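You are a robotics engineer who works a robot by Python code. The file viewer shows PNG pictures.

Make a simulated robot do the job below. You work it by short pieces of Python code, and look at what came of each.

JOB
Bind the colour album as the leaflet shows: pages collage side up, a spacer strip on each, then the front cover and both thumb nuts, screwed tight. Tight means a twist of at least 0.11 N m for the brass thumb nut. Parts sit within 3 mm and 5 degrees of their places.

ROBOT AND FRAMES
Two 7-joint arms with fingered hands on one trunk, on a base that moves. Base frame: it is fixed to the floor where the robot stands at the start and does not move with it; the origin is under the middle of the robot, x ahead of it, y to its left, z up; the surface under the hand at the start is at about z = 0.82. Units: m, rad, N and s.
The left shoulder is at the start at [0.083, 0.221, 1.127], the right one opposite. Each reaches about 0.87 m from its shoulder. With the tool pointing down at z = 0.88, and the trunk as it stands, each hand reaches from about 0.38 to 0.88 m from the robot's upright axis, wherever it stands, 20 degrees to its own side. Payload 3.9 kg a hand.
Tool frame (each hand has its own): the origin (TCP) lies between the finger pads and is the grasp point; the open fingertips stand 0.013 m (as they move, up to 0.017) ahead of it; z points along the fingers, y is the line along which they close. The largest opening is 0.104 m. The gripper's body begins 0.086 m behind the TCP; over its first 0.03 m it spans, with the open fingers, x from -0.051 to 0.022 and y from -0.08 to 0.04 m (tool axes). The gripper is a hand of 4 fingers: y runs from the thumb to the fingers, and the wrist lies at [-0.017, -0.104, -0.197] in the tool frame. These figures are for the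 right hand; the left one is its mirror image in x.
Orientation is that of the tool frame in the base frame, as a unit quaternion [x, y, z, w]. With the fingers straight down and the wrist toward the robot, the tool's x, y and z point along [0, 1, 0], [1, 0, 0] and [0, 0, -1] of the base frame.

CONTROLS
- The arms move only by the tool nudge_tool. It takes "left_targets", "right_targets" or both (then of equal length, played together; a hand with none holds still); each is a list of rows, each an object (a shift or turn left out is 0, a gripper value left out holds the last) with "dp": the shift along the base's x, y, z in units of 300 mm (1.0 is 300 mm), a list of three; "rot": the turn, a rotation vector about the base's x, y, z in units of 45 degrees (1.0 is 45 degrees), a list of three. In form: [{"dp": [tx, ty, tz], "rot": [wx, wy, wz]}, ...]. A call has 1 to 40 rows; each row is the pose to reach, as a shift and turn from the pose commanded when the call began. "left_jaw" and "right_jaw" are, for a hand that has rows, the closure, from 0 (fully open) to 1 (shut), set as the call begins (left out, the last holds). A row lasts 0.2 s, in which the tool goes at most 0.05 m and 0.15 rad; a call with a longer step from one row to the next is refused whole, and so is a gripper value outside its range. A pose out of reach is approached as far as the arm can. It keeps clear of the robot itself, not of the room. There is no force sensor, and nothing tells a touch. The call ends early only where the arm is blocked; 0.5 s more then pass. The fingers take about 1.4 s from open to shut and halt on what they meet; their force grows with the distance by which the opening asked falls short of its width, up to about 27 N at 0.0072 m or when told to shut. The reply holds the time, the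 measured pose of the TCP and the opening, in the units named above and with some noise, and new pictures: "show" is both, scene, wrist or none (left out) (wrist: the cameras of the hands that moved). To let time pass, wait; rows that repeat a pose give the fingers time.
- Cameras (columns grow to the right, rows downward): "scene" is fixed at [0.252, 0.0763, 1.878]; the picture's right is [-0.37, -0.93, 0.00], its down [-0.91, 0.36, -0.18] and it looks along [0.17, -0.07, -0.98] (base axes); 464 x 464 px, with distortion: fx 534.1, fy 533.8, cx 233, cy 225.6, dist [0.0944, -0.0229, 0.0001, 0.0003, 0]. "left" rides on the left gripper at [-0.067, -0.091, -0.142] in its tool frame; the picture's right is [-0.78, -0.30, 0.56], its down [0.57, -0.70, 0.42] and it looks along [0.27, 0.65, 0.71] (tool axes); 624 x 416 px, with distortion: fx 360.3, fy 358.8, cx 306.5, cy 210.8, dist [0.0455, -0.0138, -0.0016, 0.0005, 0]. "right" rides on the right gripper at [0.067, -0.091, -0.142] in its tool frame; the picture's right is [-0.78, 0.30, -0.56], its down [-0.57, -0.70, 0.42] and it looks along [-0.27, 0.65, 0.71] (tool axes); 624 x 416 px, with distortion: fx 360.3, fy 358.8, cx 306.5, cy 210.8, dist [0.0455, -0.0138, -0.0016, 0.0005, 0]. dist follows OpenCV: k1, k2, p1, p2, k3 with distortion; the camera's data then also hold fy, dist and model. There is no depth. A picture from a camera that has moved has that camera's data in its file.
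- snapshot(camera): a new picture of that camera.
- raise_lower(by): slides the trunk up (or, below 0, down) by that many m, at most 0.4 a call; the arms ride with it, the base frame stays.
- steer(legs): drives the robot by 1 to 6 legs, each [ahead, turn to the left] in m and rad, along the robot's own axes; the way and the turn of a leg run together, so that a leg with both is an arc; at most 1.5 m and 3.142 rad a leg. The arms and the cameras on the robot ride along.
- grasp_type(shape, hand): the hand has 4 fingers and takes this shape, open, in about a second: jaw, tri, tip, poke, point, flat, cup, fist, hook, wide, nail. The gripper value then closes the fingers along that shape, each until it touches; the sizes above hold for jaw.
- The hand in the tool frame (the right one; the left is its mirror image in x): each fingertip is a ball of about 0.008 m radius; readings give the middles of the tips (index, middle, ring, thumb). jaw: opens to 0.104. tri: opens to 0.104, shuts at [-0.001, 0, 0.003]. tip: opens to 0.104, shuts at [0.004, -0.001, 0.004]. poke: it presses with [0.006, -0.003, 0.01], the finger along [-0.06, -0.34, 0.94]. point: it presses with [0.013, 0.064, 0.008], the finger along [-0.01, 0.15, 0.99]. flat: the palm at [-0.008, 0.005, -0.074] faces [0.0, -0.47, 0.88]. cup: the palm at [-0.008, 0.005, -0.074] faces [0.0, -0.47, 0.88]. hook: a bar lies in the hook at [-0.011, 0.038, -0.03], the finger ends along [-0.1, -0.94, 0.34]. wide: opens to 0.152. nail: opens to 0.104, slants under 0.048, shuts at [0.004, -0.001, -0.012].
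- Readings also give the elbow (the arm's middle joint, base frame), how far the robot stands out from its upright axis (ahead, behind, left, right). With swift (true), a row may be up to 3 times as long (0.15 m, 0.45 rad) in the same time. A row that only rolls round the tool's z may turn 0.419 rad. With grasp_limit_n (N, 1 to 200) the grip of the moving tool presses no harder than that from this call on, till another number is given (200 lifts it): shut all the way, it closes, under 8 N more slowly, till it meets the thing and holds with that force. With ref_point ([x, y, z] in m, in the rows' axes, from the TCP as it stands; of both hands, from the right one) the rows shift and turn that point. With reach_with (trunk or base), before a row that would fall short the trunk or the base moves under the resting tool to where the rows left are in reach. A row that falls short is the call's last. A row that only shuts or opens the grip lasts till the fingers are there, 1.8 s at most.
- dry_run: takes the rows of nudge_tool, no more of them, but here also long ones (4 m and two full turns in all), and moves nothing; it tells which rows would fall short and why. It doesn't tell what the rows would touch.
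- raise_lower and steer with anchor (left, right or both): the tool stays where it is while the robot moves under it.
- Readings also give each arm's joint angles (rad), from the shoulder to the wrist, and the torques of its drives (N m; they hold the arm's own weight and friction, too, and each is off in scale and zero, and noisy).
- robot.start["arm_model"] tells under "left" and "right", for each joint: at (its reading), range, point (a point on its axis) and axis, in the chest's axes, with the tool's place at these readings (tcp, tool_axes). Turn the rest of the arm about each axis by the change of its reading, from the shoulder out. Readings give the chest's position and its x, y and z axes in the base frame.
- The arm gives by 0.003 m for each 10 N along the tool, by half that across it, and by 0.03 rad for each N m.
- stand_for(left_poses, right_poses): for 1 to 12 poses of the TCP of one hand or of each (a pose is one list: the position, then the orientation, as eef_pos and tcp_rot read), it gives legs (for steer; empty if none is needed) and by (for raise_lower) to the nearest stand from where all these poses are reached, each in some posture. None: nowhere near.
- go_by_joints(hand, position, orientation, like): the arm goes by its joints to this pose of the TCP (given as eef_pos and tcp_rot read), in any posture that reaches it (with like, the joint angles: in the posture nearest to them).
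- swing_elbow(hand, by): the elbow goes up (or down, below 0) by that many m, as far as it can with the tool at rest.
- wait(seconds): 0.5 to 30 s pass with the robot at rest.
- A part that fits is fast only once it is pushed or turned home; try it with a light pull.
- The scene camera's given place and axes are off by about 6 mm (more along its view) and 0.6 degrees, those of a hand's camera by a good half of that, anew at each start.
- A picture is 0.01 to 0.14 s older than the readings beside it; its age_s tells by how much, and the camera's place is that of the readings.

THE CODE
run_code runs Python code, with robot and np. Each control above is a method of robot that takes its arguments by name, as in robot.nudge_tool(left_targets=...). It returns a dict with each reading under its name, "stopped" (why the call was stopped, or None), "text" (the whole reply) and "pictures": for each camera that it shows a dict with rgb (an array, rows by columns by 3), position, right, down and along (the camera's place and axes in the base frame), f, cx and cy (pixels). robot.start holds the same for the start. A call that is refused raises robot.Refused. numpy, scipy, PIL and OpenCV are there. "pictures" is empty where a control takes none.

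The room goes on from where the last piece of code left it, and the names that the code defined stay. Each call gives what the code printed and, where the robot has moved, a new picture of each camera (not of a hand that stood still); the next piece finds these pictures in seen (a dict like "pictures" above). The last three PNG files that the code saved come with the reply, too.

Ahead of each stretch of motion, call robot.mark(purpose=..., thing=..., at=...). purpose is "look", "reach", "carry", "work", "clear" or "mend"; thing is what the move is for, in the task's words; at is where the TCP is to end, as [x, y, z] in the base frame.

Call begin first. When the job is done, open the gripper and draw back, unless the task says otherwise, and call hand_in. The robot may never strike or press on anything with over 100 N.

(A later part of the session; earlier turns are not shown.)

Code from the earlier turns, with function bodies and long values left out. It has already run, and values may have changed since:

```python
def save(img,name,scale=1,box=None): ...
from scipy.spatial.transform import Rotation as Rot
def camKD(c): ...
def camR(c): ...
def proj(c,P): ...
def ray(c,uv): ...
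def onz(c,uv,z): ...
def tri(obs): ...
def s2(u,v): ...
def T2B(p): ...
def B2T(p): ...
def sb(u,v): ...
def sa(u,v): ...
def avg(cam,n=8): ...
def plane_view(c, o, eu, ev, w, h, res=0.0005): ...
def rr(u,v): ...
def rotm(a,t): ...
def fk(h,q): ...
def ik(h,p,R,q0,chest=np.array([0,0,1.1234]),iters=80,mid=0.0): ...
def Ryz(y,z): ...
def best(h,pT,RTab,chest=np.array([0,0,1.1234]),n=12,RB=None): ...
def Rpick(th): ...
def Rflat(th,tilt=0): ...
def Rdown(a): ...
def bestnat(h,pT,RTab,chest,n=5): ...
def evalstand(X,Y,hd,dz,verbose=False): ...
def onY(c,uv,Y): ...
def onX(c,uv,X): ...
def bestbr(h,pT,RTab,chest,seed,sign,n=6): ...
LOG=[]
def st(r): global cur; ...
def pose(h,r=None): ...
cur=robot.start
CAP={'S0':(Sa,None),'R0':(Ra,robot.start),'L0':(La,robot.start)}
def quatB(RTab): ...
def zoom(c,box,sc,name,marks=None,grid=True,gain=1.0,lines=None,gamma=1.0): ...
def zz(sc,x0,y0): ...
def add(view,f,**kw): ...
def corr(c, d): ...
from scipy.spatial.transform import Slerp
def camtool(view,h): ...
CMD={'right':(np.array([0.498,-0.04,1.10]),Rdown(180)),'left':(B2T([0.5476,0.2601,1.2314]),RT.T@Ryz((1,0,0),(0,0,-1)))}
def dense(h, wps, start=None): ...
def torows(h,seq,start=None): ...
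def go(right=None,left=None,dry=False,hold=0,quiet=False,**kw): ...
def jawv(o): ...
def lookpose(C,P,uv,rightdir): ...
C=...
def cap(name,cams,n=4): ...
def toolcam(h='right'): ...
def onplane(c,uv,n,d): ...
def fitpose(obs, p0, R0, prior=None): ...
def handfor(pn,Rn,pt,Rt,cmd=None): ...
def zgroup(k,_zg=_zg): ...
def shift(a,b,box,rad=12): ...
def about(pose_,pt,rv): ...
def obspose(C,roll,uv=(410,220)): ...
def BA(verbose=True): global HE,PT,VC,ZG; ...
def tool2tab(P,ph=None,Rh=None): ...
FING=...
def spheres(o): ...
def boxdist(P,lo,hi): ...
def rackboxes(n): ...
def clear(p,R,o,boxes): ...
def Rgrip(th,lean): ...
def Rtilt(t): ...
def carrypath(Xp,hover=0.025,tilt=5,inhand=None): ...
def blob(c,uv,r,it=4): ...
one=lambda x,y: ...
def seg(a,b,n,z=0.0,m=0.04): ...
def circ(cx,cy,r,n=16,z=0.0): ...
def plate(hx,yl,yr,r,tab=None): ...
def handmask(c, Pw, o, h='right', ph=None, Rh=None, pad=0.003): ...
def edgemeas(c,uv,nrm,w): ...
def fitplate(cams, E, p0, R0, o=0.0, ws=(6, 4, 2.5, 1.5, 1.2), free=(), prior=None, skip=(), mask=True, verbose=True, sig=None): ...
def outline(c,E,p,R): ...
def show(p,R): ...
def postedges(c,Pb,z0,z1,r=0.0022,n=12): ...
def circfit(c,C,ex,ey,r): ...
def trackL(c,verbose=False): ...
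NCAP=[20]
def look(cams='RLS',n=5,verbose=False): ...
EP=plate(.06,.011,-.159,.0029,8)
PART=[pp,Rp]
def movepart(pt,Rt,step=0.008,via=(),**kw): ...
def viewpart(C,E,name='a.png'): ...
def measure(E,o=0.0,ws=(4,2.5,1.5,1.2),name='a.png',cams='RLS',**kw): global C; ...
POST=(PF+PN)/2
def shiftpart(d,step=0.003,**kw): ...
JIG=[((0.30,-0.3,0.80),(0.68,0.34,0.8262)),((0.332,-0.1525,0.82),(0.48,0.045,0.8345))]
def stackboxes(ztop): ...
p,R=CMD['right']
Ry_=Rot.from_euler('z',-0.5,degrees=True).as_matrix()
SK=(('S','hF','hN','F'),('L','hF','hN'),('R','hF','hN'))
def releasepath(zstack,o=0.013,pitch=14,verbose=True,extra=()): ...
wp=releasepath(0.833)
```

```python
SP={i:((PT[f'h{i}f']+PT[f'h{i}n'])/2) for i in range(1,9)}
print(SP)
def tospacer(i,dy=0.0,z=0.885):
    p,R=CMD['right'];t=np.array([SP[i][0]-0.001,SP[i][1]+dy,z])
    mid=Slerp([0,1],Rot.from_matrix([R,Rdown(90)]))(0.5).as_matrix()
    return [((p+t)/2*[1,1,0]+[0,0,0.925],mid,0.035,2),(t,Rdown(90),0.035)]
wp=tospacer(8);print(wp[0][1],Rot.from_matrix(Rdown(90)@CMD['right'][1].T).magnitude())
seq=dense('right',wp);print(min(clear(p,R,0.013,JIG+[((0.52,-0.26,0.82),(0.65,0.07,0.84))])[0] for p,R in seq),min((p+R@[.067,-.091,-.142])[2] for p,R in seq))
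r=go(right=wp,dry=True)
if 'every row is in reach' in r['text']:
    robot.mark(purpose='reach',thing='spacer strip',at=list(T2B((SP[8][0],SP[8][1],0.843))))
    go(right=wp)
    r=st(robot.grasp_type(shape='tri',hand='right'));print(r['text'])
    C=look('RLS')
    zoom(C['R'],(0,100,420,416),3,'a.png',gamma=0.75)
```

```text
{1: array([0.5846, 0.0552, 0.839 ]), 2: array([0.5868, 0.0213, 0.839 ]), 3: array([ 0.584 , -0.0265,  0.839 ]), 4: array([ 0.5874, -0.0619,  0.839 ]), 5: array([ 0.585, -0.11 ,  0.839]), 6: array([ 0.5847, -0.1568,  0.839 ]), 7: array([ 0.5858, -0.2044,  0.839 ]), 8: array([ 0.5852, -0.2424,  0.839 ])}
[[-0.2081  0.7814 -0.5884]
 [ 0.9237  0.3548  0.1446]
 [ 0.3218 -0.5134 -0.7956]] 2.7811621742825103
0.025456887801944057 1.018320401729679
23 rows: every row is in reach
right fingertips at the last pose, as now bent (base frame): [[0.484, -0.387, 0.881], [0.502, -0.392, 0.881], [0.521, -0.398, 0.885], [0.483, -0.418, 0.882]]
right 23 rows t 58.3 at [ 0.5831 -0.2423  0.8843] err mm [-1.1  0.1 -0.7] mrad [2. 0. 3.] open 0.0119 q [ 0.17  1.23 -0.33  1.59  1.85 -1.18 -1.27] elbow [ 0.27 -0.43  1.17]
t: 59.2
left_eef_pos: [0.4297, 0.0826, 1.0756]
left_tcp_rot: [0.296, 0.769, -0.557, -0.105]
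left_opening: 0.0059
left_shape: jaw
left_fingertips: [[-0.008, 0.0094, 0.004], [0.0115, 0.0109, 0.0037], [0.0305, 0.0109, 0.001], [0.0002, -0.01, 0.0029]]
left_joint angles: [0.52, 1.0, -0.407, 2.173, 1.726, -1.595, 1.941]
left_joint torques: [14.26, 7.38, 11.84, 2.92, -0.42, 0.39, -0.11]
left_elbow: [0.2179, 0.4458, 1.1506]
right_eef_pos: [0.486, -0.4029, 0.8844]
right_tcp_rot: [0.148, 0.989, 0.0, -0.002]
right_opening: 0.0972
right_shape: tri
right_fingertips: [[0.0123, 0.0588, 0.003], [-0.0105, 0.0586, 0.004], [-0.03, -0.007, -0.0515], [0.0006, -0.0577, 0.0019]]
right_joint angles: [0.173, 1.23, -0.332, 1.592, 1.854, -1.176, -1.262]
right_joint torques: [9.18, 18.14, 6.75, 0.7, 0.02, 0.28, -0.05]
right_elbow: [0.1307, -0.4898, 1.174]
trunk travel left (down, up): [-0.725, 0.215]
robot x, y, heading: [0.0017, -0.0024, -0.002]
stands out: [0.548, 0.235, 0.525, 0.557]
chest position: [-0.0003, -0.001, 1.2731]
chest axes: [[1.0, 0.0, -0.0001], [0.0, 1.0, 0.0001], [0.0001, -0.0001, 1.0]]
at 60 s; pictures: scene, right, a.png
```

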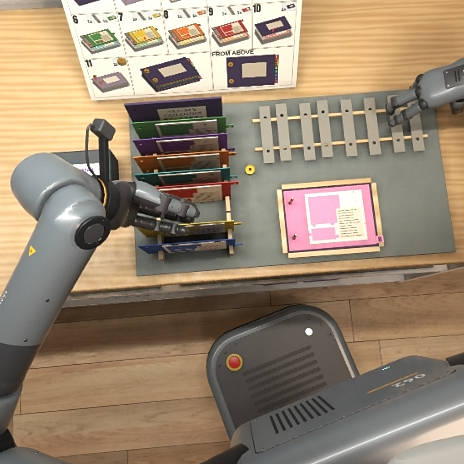

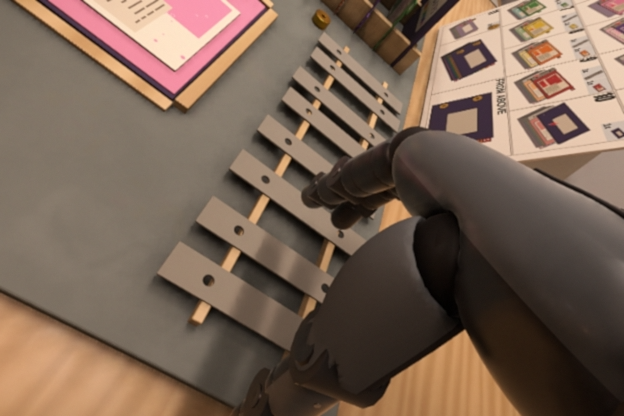

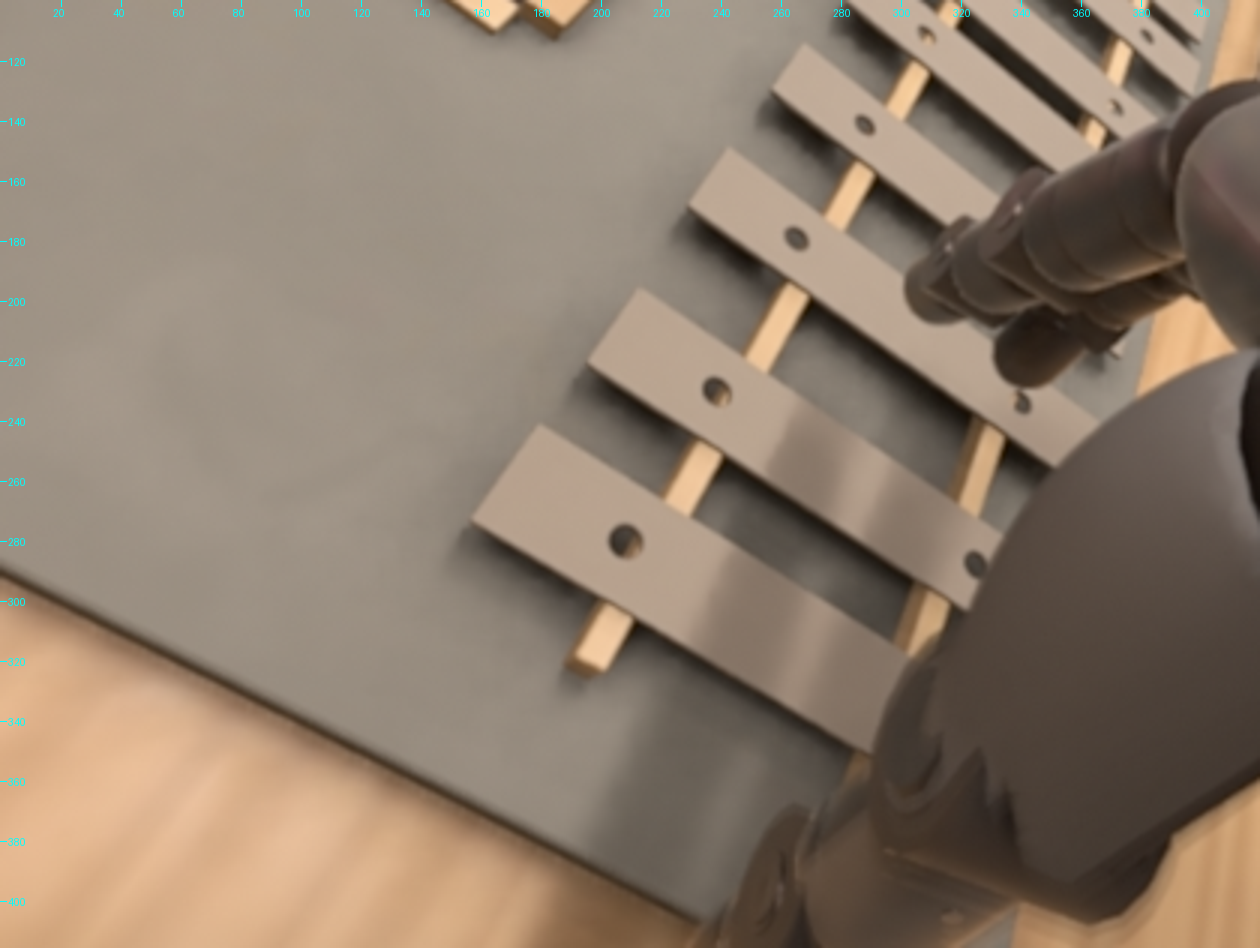

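```python
vn='R%d'%NCAP[0];c=C['R']
for k in ('h8n','h7n','h6n','h5n','h3n','h2n','h1n'):
    Cc,d=circfit(c,PT[k],(1,0,0),(0,1,0),.003);print(k,np.round((Cc-PT[k])*1e3,1),round(d*1e3,1))
    if k in('h8n','h7n','h6n','h5n'): add(vn,one,**{k:proj(c,T2B(Cc))[0]})
fq=zz(3,0,100)
add(vn,fq,h7f=(976,563),h4n=(927,34),h3f=(1117,107))
BA()
c=VC[vn];z=ZG['zsp']
print('strip8 corners',[B2T(onz(c,fq(*p),z)[0]) for p in[(470,519),(540,422)]],'strip7',[B2T(onz(c,fq(*p),z)[0]) for p in[(586,360),(639,287)]])
print('rods',[B2T(onz(c,fq(*p),z-.002)[0]) for p in[(571,655),(604,671),(748,358),(770,372),(959,497),(980,513)]])
print({k:PT[k] for k in('pFt','pNt','h8n','h8f','h7n')})
```

```text
h8n [0.6 1.  0. ] 6.4
h7n [0.5 1.4 0. ] 5.9
h6n [0.3 1.6 0. ] 6.4
h5n [0.6 1.9 0. ] 6.2
h3n [0.5 2.5 0. ] 5.9
h2n [0.  3.1 0. ] 5.8
h1n [0.4 3.2 0. ] 6.1
cost 95.81461106396414 16 2
S [-0.004   0.0022  0.0117 -0.0058 -0.     -0.003 ]
R [ 0.0045 -0.0038  0.0028 -0.003  -0.0071  0.0008]
L [-0.0021  0.0037 -0.005   0.0051  0.0002  0.0033]
{'zsp': 0.8393, 'zj': 0.8347, 'zm': 0.8264, 'ztl': 0.9479, 'zpb': 0.8332, 'zpt': 0.8721, 'zb': 0.8648}
L0 rms 0.36 worst tl3 0.7 [ 0.0002 -0.0001  0.0004  0.0004 -0.0009 -0.0002]
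L1 rms 0.44 worst mTL 1.1 [-0.0004  0.0006 -0.0003 -0.0001 -0.0005 -0.0003]
L10 rms 0.31 worst tl4 1.3 [-0.0002 -0.0002  0.0003 -0.0003  0.0005 -0.0004]
L13 rms 0.2 worst jBL 0.4 [ 0.0003 -0.     -0.0004  0.0005  0.0009  0.0013]
R0 rms 0.17 worst h1f 0.3 [ 0.0001 -0.0002  0.0001  0.0005 -0.0003  0.0006]
R1 rms 0.2 worst lD 0.4 [-0.0002 -0.0001 -0.0005  0.0002 -0.001   0.0007]
R10 rms 0.51 worst jTL 1.0 [-0.0001 -0.0001 -0.0004  0.0003  0.0007  0.0006]
R13 rms 0.41 worst jTL 1.6 [-0.0004 -0.0004  0.0005  0.0003  0.0004 -0.0008]
R2 rms 0.33 worst pNt 0.7 [ 0.0003  0.0001 -0.0004  0.      0.0001 -0.0009]
R27 rms 0.07 worst h3f 0.1 [-0.0004  0.0002  0.0002 -0.0006 -0.001  -0.    ]
R3 rms 0.13 worst jRf 0.2 [ 0.0003 -0.0004 -0.0003  0.0002  0.0005  0.0008]
R4 rms 0.39 worst tl0 1.0 [ 0.0006 -0.      0.0002  0.0006  0.0015 -0.0015]
R5 rms 0.35 worst tl0 0.8 [ 0.0001  0.0007  0.0006 -0.0017 -0.0018  0.0006]
S0 rms 0.3 worst lBL 0.8 [ 0.  0. -0. -0.  0. -0.]
S13 rms 0.27 worst kTL 0.5 [-0. -0.  0.  0. -0. -0.]
strip8 corners [array([ 0.5253, -0.2534,  0.8393]), array([ 0.5255, -0.2313,  0.8393])] strip7 [array([ 0.5259, -0.2151,  0.8393]), array([ 0.5262, -0.1937,  0.8393])]
rods [array([ 0.5524, -0.2642,  0.8373]), array([ 0.5588, -0.2638,  0.8373]), array([ 0.5536, -0.1916,  0.8373]), array([ 0.5594, -0.1913,  0.8373]), array([ 0.6126, -0.1903,  0.8373]), array([ 0.6191, -0.1907,  0.8373])]
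{'pFt': array([0.4409, 0.02  , 0.8722]), 'pNt': array([0.371, 0.02 , 0.872]), 'h8n': array([ 0.5502, -0.2424,  0.8393]), 'h8f': array([ 0.6203, -0.2421,  0.8393]), 'h7n': array([ 0.5505, -0.2042,  0.8393])}
at 60 s; pictures: none, as the robot has not moved
```

```python
LREF=VC['L13'];PF,PN=PT['pFt'].copy(),PT['pNt'].copy();POST=(PF+PN)/2
ANCH=[PT['jTL'],PT['jBL'],PT['nut1']]+[B2T(onz(LREF,uv,z)[0]) for uv,z in [((440,77),.837),((475,26),.837),((320,178),.8648),((384,75),.8648),((402,44),.8648),((565,8),.826)]]+[PT[k] for k in('h8n','h7n','h6f','h5f','h4n','h3f','h2f','h1n')]
SP={i:((PT[f'h{i}f']+PT[f'h{i}n'])/2) for i in range(1,9)}
go(right=[((0.5845,-0.2452,0.856),Rdown(95),0.007)],right_jaw=0.73,grasp_limit_n=14)
print(cur['right_fingertips']);print(tool2tab(cur['right_fingertips']))
C=look('R');zoom(C['R'],(150,170,400,380),5,'a.png',gamma=0.75,marks=proj(C['R'],T2B(tool2tab(cur['right_fingertips']))))
```

```text
right 6 rows t 61.5 at [ 0.5847 -0.2455  0.8557] err mm [ 0.2 -0.3 -0.3] mrad [ 4.  1. -2.] open 0.0296 q [ 0.22  1.16 -0.38  1.49  1.83 -1.23 -1.39] elbow [ 0.28 -0.41  1.16]
[[0.0098, 0.0212, 0.0037], [-0.0111, 0.021, 0.004], [-0.0302, -0.007, -0.0538], [0.0, -0.0239, 0.0042]]
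[[ 0.5731 -0.2252  0.8521]
 [ 0.594  -0.2236  0.8518]
 [ 0.6154 -0.2501  0.9095]
 [ 0.5867 -0.2693  0.8514]]
at 61 s; pictures: scene, right, a.png
```

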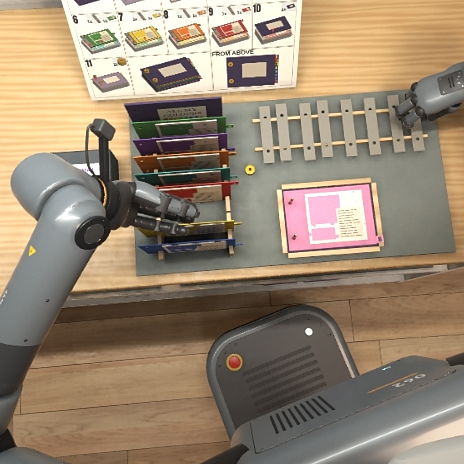

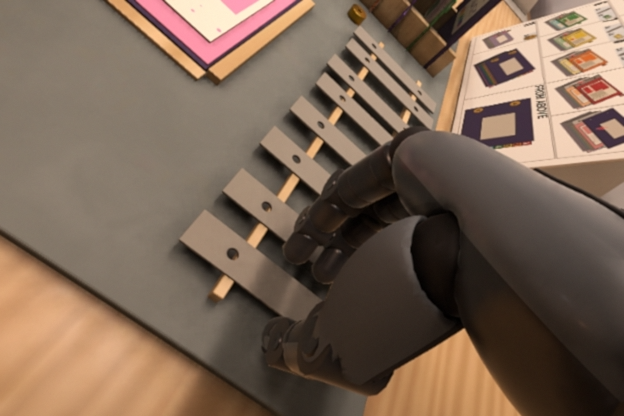

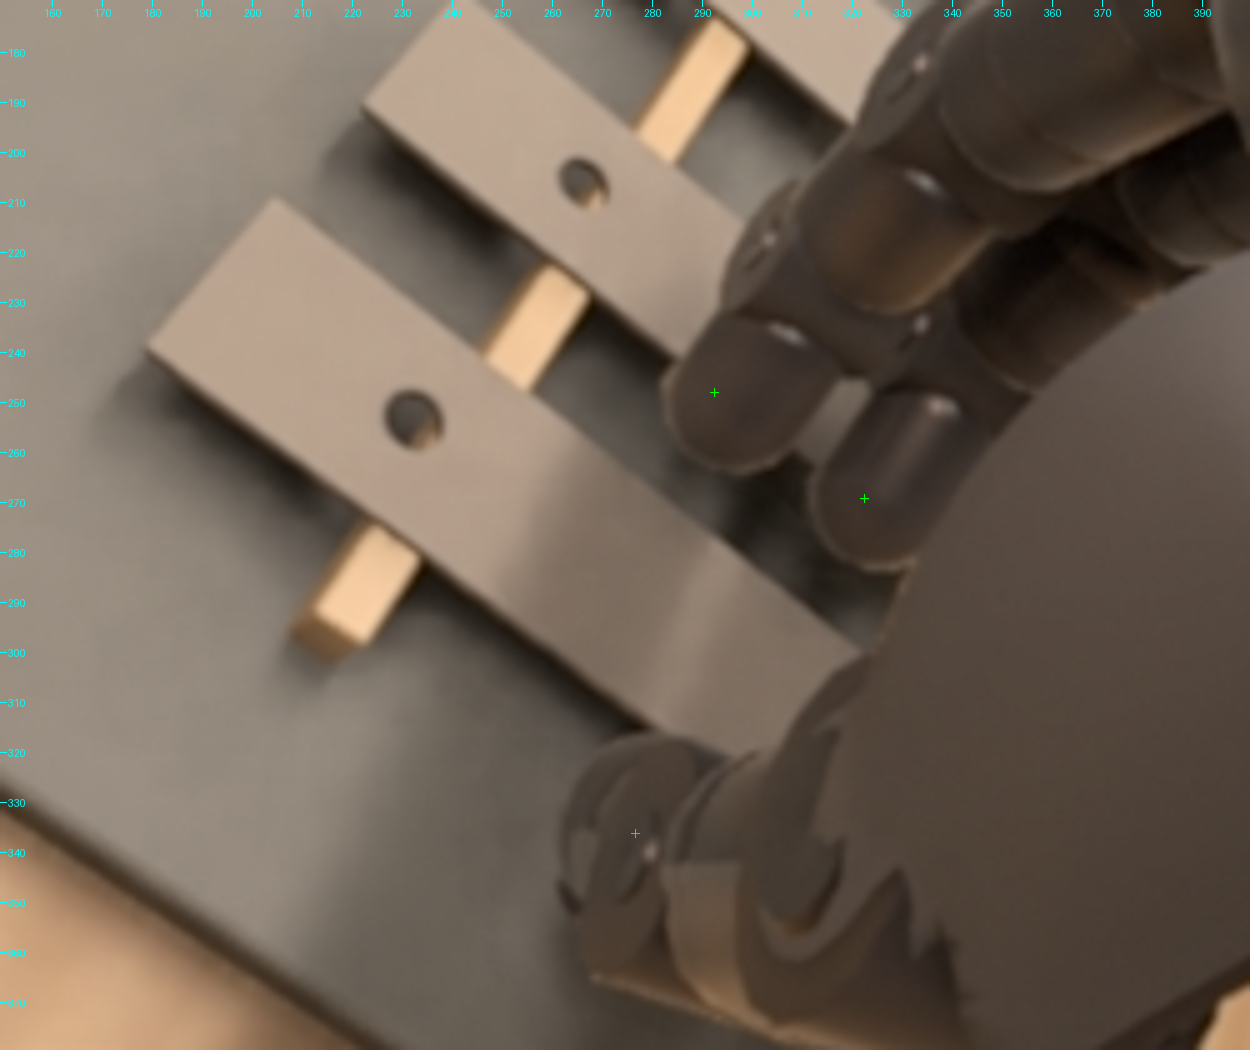

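```python
go(right=[((0.5845,-0.2445,0.851),Rdown(92),0.005),((0.5845,-0.2445,0.8452),Rdown(92),0.004)])
print(cur['right_fingertips'],cur['right_joint torques'])
go(right=[(CMD['right'][0],None,0.02)],right_jaw=1.0,grasp_limit_n=14)
print(cur['right_fingertips'],cur['right_joint torques'])
robot.mark(purpose='carry',thing='spacer strip',at=list(T2B((0.405,0.02,0.846))))
go(right=[(CMD['right'][0]+[0,0,0.03],None,0.008)])
print(cur['right_fingertips'])
C=look('RS');zoom(C['R'],(150,170,400,380),5,'a.png',gamma=0.75)
```

```text
right 5 rows t 62.7 at [ 0.5847 -0.2453  0.8474] err mm [ 0.2 -0.8  2.2] mrad [4. 1. 3.] open 0.026 q [ 0.22  1.16 -0.4   1.48  1.84 -1.18 -1.37] elbow [ 0.28 -0.42  1.16]
[[0.0087, 0.021, 0.0037], [-0.0111, 0.021, 0.004], [-0.0302, -0.007, -0.0538], [0.0001, -0.0221, 0.0035]] [9.03, 16.65, 5.98, 0.64, -0.06, 0.26, -0.03]
right 2 rows t 63.8 at [ 0.5857 -0.2441  0.8478] err mm [1.2 0.4 2.6] mrad [ 2. -2.  5.] open 0.0157 q [ 0.22  1.16 -0.4   1.48  1.84 -1.18 -1.37] elbow [ 0.28 -0.42  1.16]
[[0.0077, 0.0115, 0.002], [-0.011, 0.0135, 0.003], [-0.0293, -0.0068, -0.0574], [0.001, -0.0108, 0.0013]] [8.33, 15.61, 4.87, 0.31, -0.14, -0.04, -0.1]
right 5 rows t 65.3 at [ 0.5839 -0.2442  0.8763] err mm [-0.6  0.3  1.1] mrad [2. 0. 5.] open 0.0146 q [ 0.2   1.22 -0.36  1.55  1.86 -1.19 -1.32] elbow [ 0.28 -0.42  1.17]
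[[0.0077, 0.0115, 0.002], [-0.0112, 0.0146, 0.0024], [-0.0295, -0.0045, -0.0638], [-0.0001, -0.0096, 0.0013]]
at 65 s; pictures: scene, right, a.png
```

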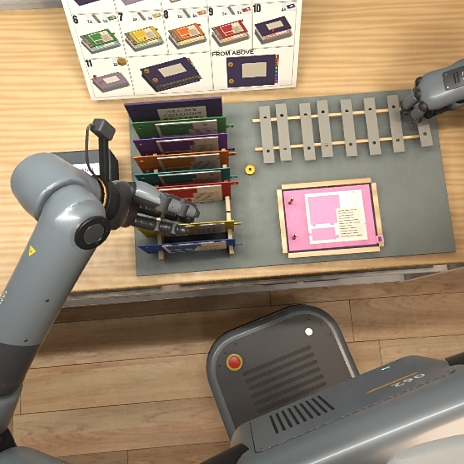

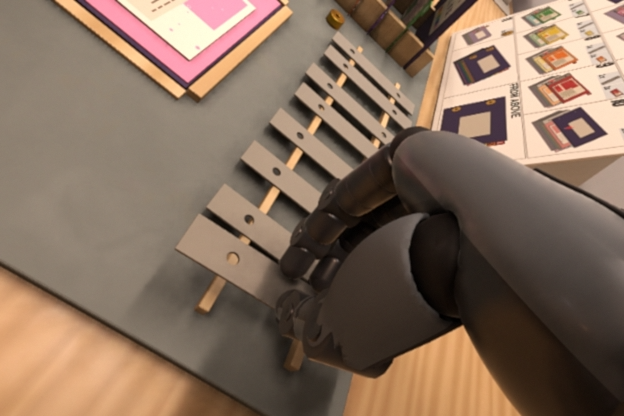

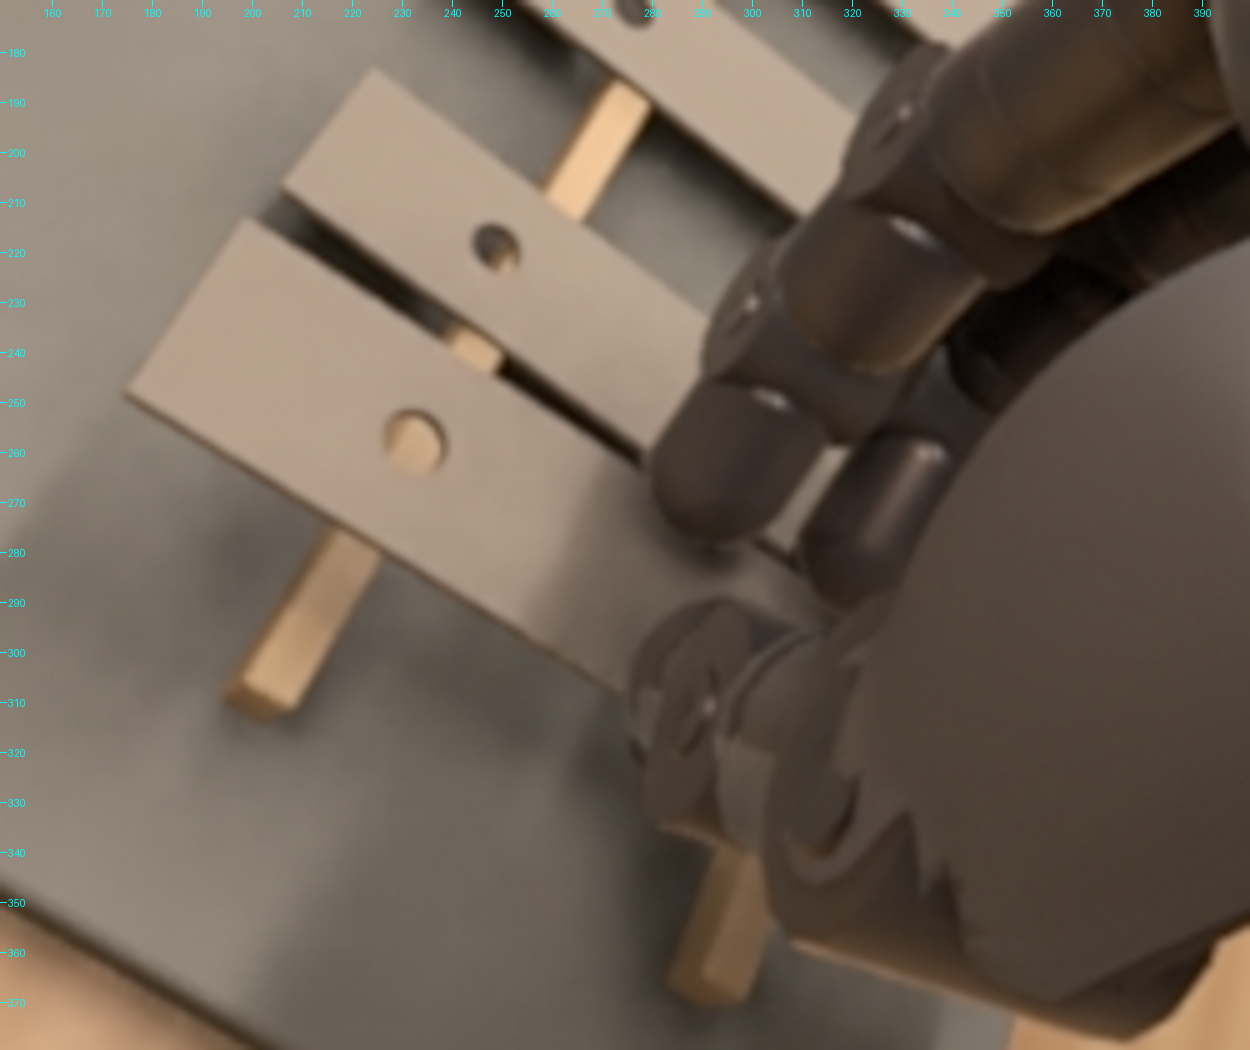

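```python
ES=plate(.06,.011,-.011,.0031)
ph,Rh=pose('right')
fz=zz(5,150,170);c=C['R']
obs=[(c,(-.06,-.011,0),fz(125,391),.5),(c,(-.06,.011,0),fz(246,215),.5),(c,(-.035,0,0),fz(415,442),.3)]
p0=np.array([0.585,-0.243,0.867])
pp,Rp,dc=fitplate({'R':C['R'],'S':C['S']},ES,p0,np.eye(3),o=0.0146,ws=(8,6,4,2.5,1.5,1.2),prior=[.005]*3+[.1]*3)
print(pp,Rot.from_matrix(Rp).as_rotvec()*57.3,'in hand',Rh.T@(pp-ph))
zoom(C['R'],(150,170,400,380),4,'a.png',gamma=0.75,lines=outline(C['R'],ES,pp,Rp))
zoom(C['S'],(370,70,464,170),8,'b.png',lines=outline(C['S'],ES,pp,Rp))
```

```text
R L:11 0.02/0.26 N:8 0.06/0.05 R:12 -0.01/0.14 hN:15 0.00/1.11 
   S L:10 0.05/0.14 N:8 -0.09/0.05 R:12 0.02/0.09 hN:16 0.18/0.14 
[ 0.5853 -0.2448  0.8666] [-1.9248  0.4108  2.9356] in hand [-0.0014 -0.0007  0.0097]
at 65 s; pictures: a.png, b.png
```

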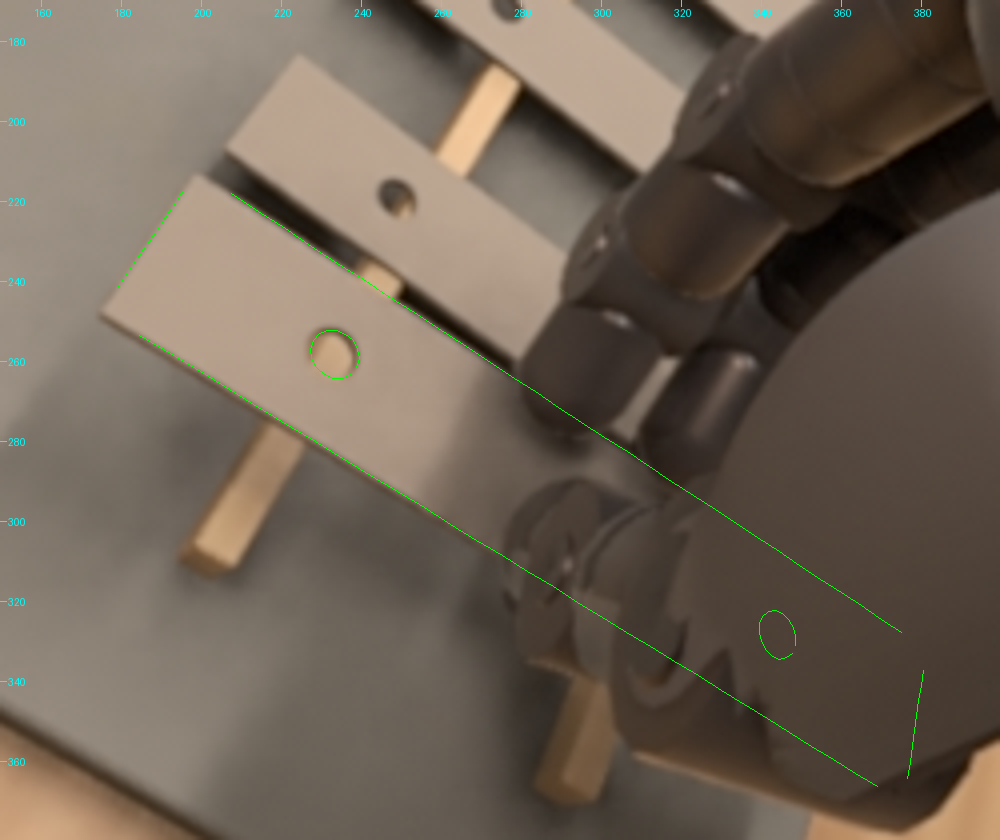

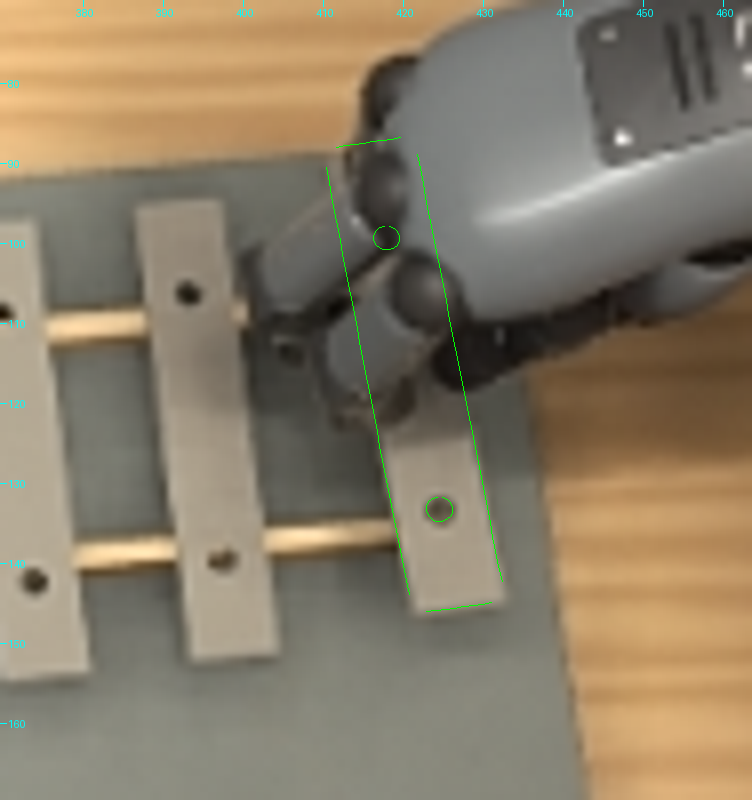

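```python
PART[0],PART[1]=pp,Rp
I3=np.eye(3)
ph,Rh=handfor(pp,Rp,POST+[0,0,0.007],I3)
wp=[((0.575,-0.225,0.905),CMD['right'][1],0.03,2),(ph+[0.012,-0.02,0.02],Rh,0.04),(ph,Rh,0.012)]
r=go(right=wp,dry=True)
if 'every row is in reach' in r['text']:
    go(right=wp);PART[0],PART[1]=POST+[0,0,0.007],I3
    print(cur['right_fingertips'])
    measure(ES,o=0.0146,ws=(6,4,2.5,1.5,1.2),prior=[.005]*3+[.08]*3)
    zoom(C['L'],(340,130,520,290),6,'b.png',gamma=0.8,lines=outline(C['L'],ES,*PART))
```

```text
13 rows: every row is in reach
right fingertips at the last pose, as now bent (base frame): [[0.389, -0.087, 0.886], [0.408, -0.09, 0.885], [0.419, -0.116, 0.952], [0.39, -0.109, 0.886]]
right 13 rows t 68.3 at [0.4056 0.0198 0.888 ] err mm [ 0.5 -0.2  0.3] mrad [-0.  3.  5.] open 0.0147 q [ 0.15  1.04 -0.74  2.32  0.99 -0.9  -0.29] elbow [ 0.26 -0.4   1.12]
[[0.0077, 0.0115, 0.002], [-0.0112, 0.0146, 0.0024], [-0.0295, -0.0045, -0.0638], [-0.0001, -0.0096, 0.0013]]
  trackL n 14 shift [-0.07 -0.46] res [0.04 0.2  0.17 0.04 0.04 0.04 0.11 0.36 0.09 0.13 0.13 0.1  0.25 0.08]
   R L:9 0.04/0.11 N:8 -0.13/0.54 R:13 0.47/0.96 hN:16 0.28/0.63 [ 0.2  0.7 -0.  -0.9  0.2 -0.2]
   L L:12 0.04/0.44 F:8 0.24/0.05 N:8 0.18/0.06 R:8 0.06/0.18 hN:11 -0.23/0.59 
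   S L:10 0.19/0.27 N:8 0.45/0.16 R:13 -0.06/0.17 hN:10 0.05/0.66 
pose [0.406  0.0198 0.8797] deg [1.94 0.23 0.02] far-post mm [ 0.1  -0.18  7.35] near-post mm [ 0.02 -0.2   7.83]
at 68 s; pictures: scene, right, a.png, b.png
```

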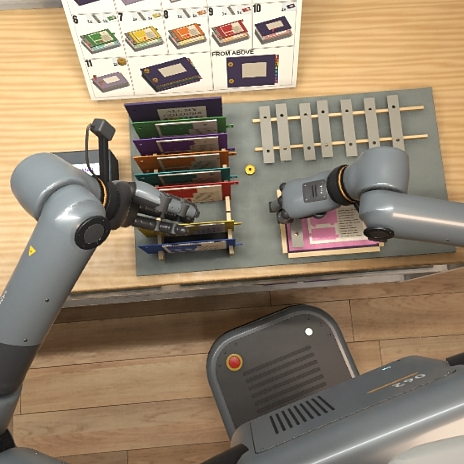

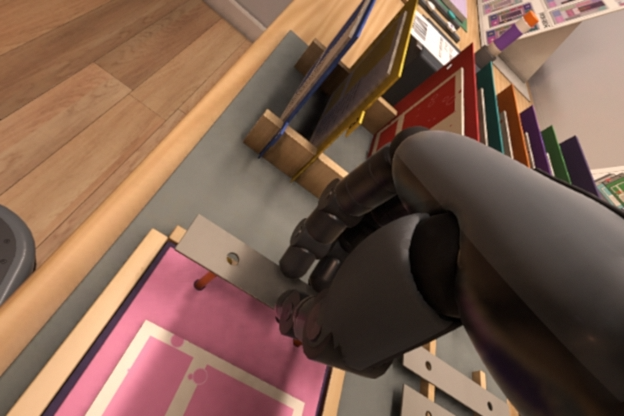

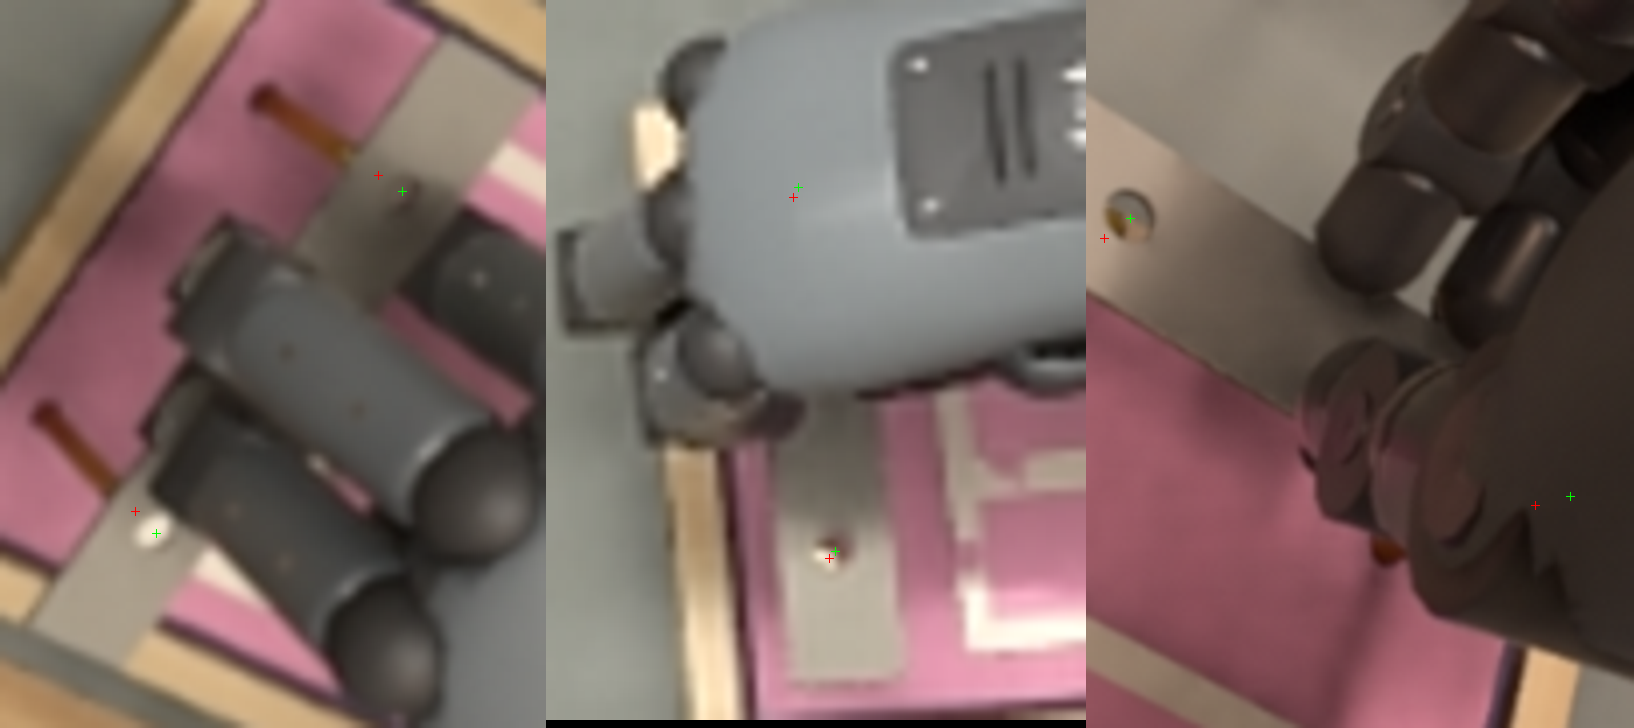

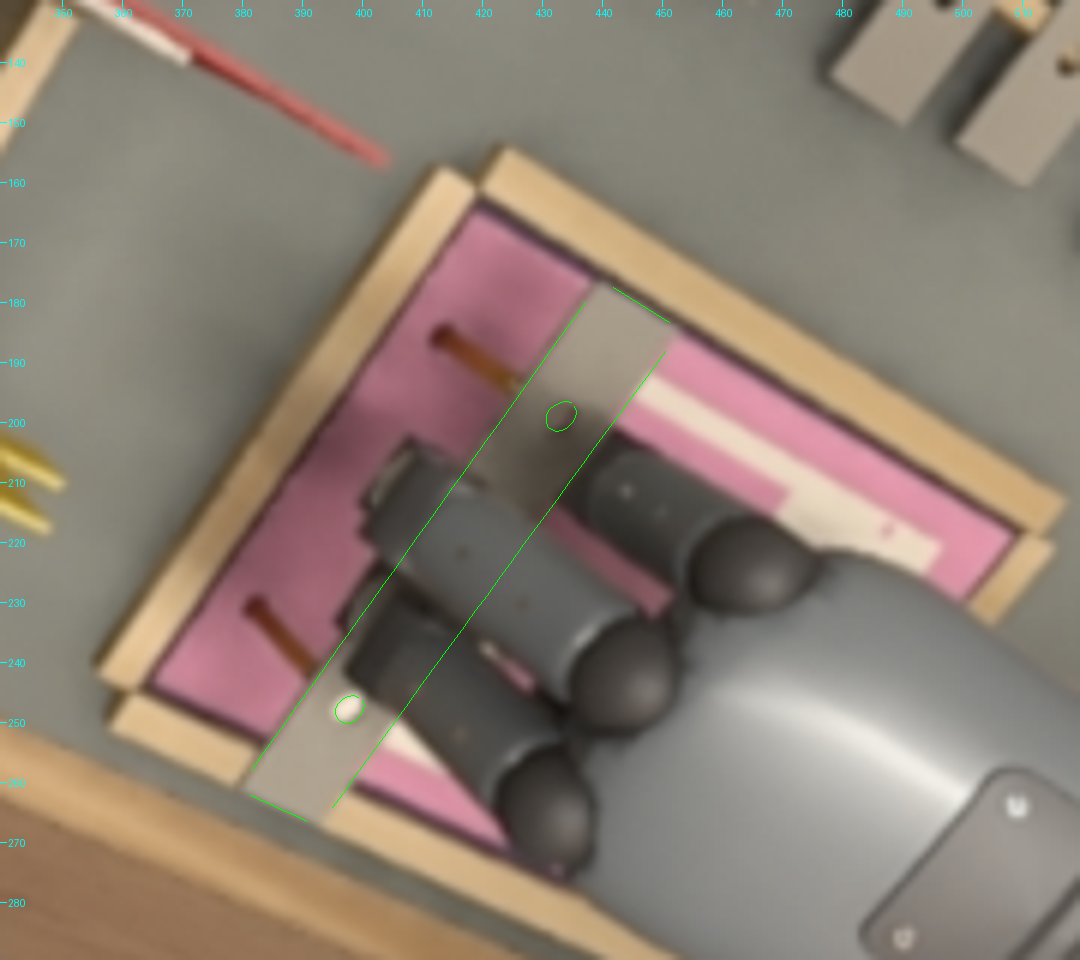

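```python
FING['r']=[(-0.030,-0.006,-0.056,.008),(-0.031,-0.002,-0.038,.0085),(-0.033,0.021,-0.039,.009),(-0.035,0.027,-0.085,.011)]
def inplate(c,Pw,p,R,hx,yl,yr,pad=0.0015):
    cp=R.T@(B2T(c['position'])-p);q=(Pw-p)@R;t=cp[2]/(cp[2]-q[:,2]);x=cp+(q-cp)*t[:,None]
    return (t<1)&(t>0)&(np.abs(x[:,0])<hx+pad)&(x[:,1]<yl+pad)&(x[:,1]>yr-pad)
def postobs(C,zlo,occ=None,o=0.015):
    rows=[]
    for k,c in C.items():
        for nm,Pb in (('F',PF),('N',PN)):
            cp=B2T(c['position']);d=np.array([*(Pb[:2]-cp[:2]),0]);d/=np.linalg.norm(d);l=np.array([-d[1],d[0],0])
            zs=np.linspace(zlo+0.004,0.8695,16);Pw=np.c_[np.full(16,Pb[0]),np.full(16,Pb[1]),zs]
            ok=~handmask(c,Pw,o)
            if occ is not None: ok&=~inplate(c,Pw,*occ,pad=0.004)
            uv=proj(c,T2B(Pw));ok&=(uv[:,0]>8)&(uv[:,1]>8)&(uv[:,0]<c['rgb'].shape[1]-8)&(uv[:,1]<c['rgb'].shape[0]-8)
            if ok.sum()<3 or k=='S': continue
            w,m=postedges(c,Pb,zs[0],zs[-1],n=16);ok&=(np.abs(w-4.5)<0.7)
            if ok.sum()>=3: rows.append((k,nm,l[:2],float(np.median(m[ok])),int(ok.sum()),float(np.std(m[ok]))))
    return rows
for r_ in postobs(C,0.834,(PART[0],PART[1],.06,.011,-.011)): print(r_)
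def tipS(c):
    out=[]
    for Pb in (PF,PN):
        u,v=proj(c,T2B(Pb))[0];x0,y0=int(round(u))-3,int(round(v))-3;pa=np.asarray(c['rgb'],float)[y0:y0+7,x0:x0+7,1]
        X,Y=np.meshgrid(np.arange(x0,x0+7),np.arange(y0,y0+7));w=np.clip(pa-(pa.max()-45),0,None)*(np.hypot(X-u,Y-v)<2.2)
        out.append(B2T(onz(c,((w*X).sum()/w.sum(),(w*Y).sum()/w.sum()),Pb[2])[0])-Pb)
    return np.round(np.array(out)[:,:2]*1e3,2).ravel()
for v in ('S0','S1','S24','S25','S26','S27','S29'): print(v,tipS(corr(CAP[v][0],HE['S'])))
zoom(C['R'],(165,205,275,305),9,'a.png',gamma=0.8,marks=proj(C['R'],T2B([PN,PN-[0,0,.038],PN-[0,0,.03],PN-[0,0,.02]])))
```

```text
('R', 'N', array([-0.9369,  0.3497]), 0.9, 3, 0.0)
('L', 'F', array([ 0.998, -0.063]), -0.2, 11, 0.08331955809010617)
('L', 'N', array([ 0.9512, -0.3085]), -0.5, 11, 0.03856946079199349)
S0 [ 0.55  0.51  0.69 -0.23]
S1 [ 0.55  0.51  0.69 -0.19]
S24 [ 0.15 -0.13  0.68 -0.33]
S25 [0.56 0.51 0.83 1.54]
S26 [0.65 0.5  0.82 1.41]
S27 [0.76 0.49 0.82 1.4 ]
S29 [0.7  0.49 0.82 1.43]
at 68 s; pictures: a.png
```

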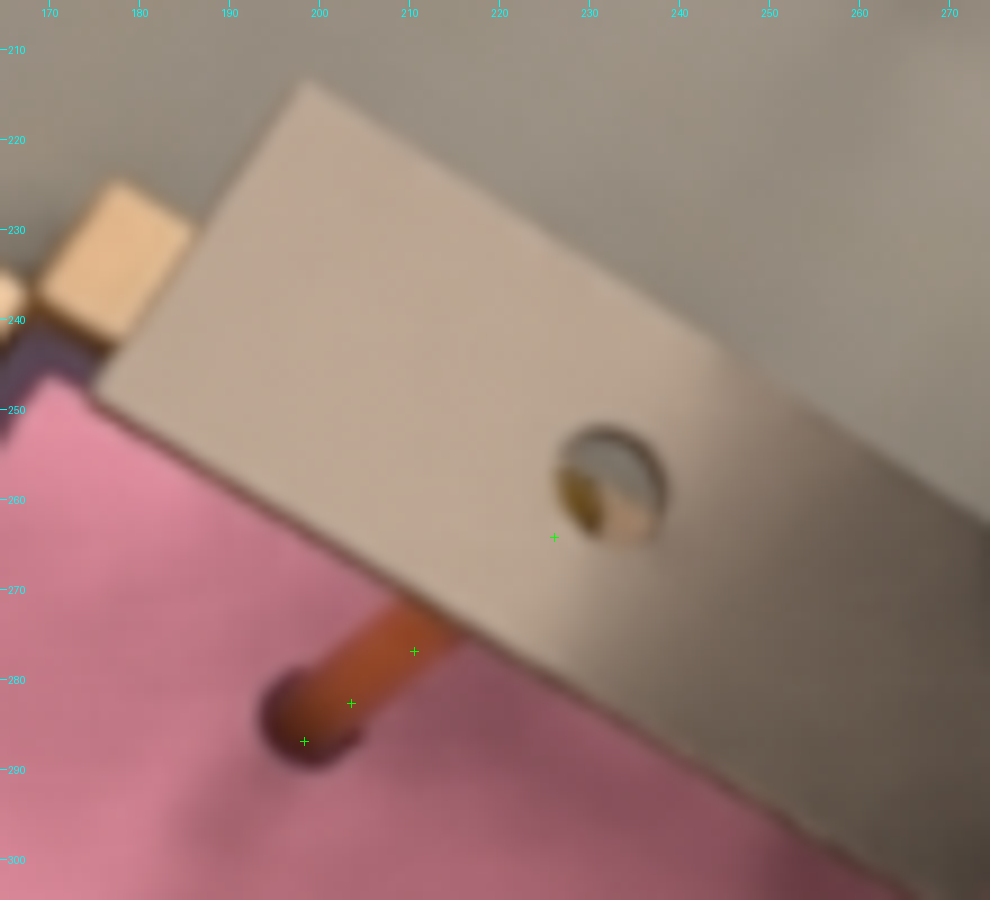

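```python
PF=PF+[-0.0001,0.0005,0];PN=PN+[-0.0003,0.0006,0];POST=(PF+PN)/2
p,R=CMD['right'];d=POST-PART[0];d[2]=0;print(d)
go(right=[(p+d+[0,0,-0.003],R,0.003),(p+d+[0,0,-0.013],R,0.003)]);PART[0]=PART[0]+d+[0,0,-0.013]
print(cur['right_joint torques'],LOG[-2]['right_joint torques'],cur['right_fingertips'])
SKS=(('S','hF','hN'),('L','hF','hN'),('R','hF','hN'))
measure(ES,o=0.0146,ws=(4,2.5,1.5,1.2),prior=[.005]*3+[.08]*3,skip=SKS)
```

```text
[-0.0003  0.0007  0.    ]
right 6 rows t 69.8 at [0.4039 0.0222 0.8736] err mm [-0.9  1.4 -1.1] mrad [-0.  3.  5.] open 0.0147 q [ 0.15  1.02 -0.76  2.28  0.97 -0.89 -0.3 ] elbow [ 0.26 -0.4   1.11]
[6.95, 6.56, 4.61, 3.14, -0.87, 0.96, -0.02] [6.92, 6.94, 5.05, 3.11, -0.8, 0.94, -0.01] [[0.0077, 0.0115, 0.002], [-0.0112, 0.0146, 0.0024], [-0.0295, -0.0045, -0.0638], [-0.0001, -0.0096, 0.0013]]
  trackL n 13 shift [ 0.05 -0.56] res [0.05 0.07 0.12 0.02 0.05 0.08 0.12 0.24 0.03 0.06 0.17 0.04 0.03]
   R L:10 0.07/0.22 N:8 0.38/0.92 R:13 0.09/0.21 [-0.4  0.1 -0.2 -0.1 -0.6  0. ]
   L L:17 -0.01/0.40 F:7 -1.39/0.03 N:6 -1.53/0.04 R:9 0.21/0.16 
   S L:9 0.26/0.15 N:8 -0.45/0.17 R:12 -0.06/0.17 
pose [0.4035 0.0208 0.8652] deg [-0.35  0.73 -0.02] far-post mm [-2.29  0.32 -7.45] near-post mm [-2.17  0.25 -6.35]
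at 70 s; pictures: scene, right, a.png
```

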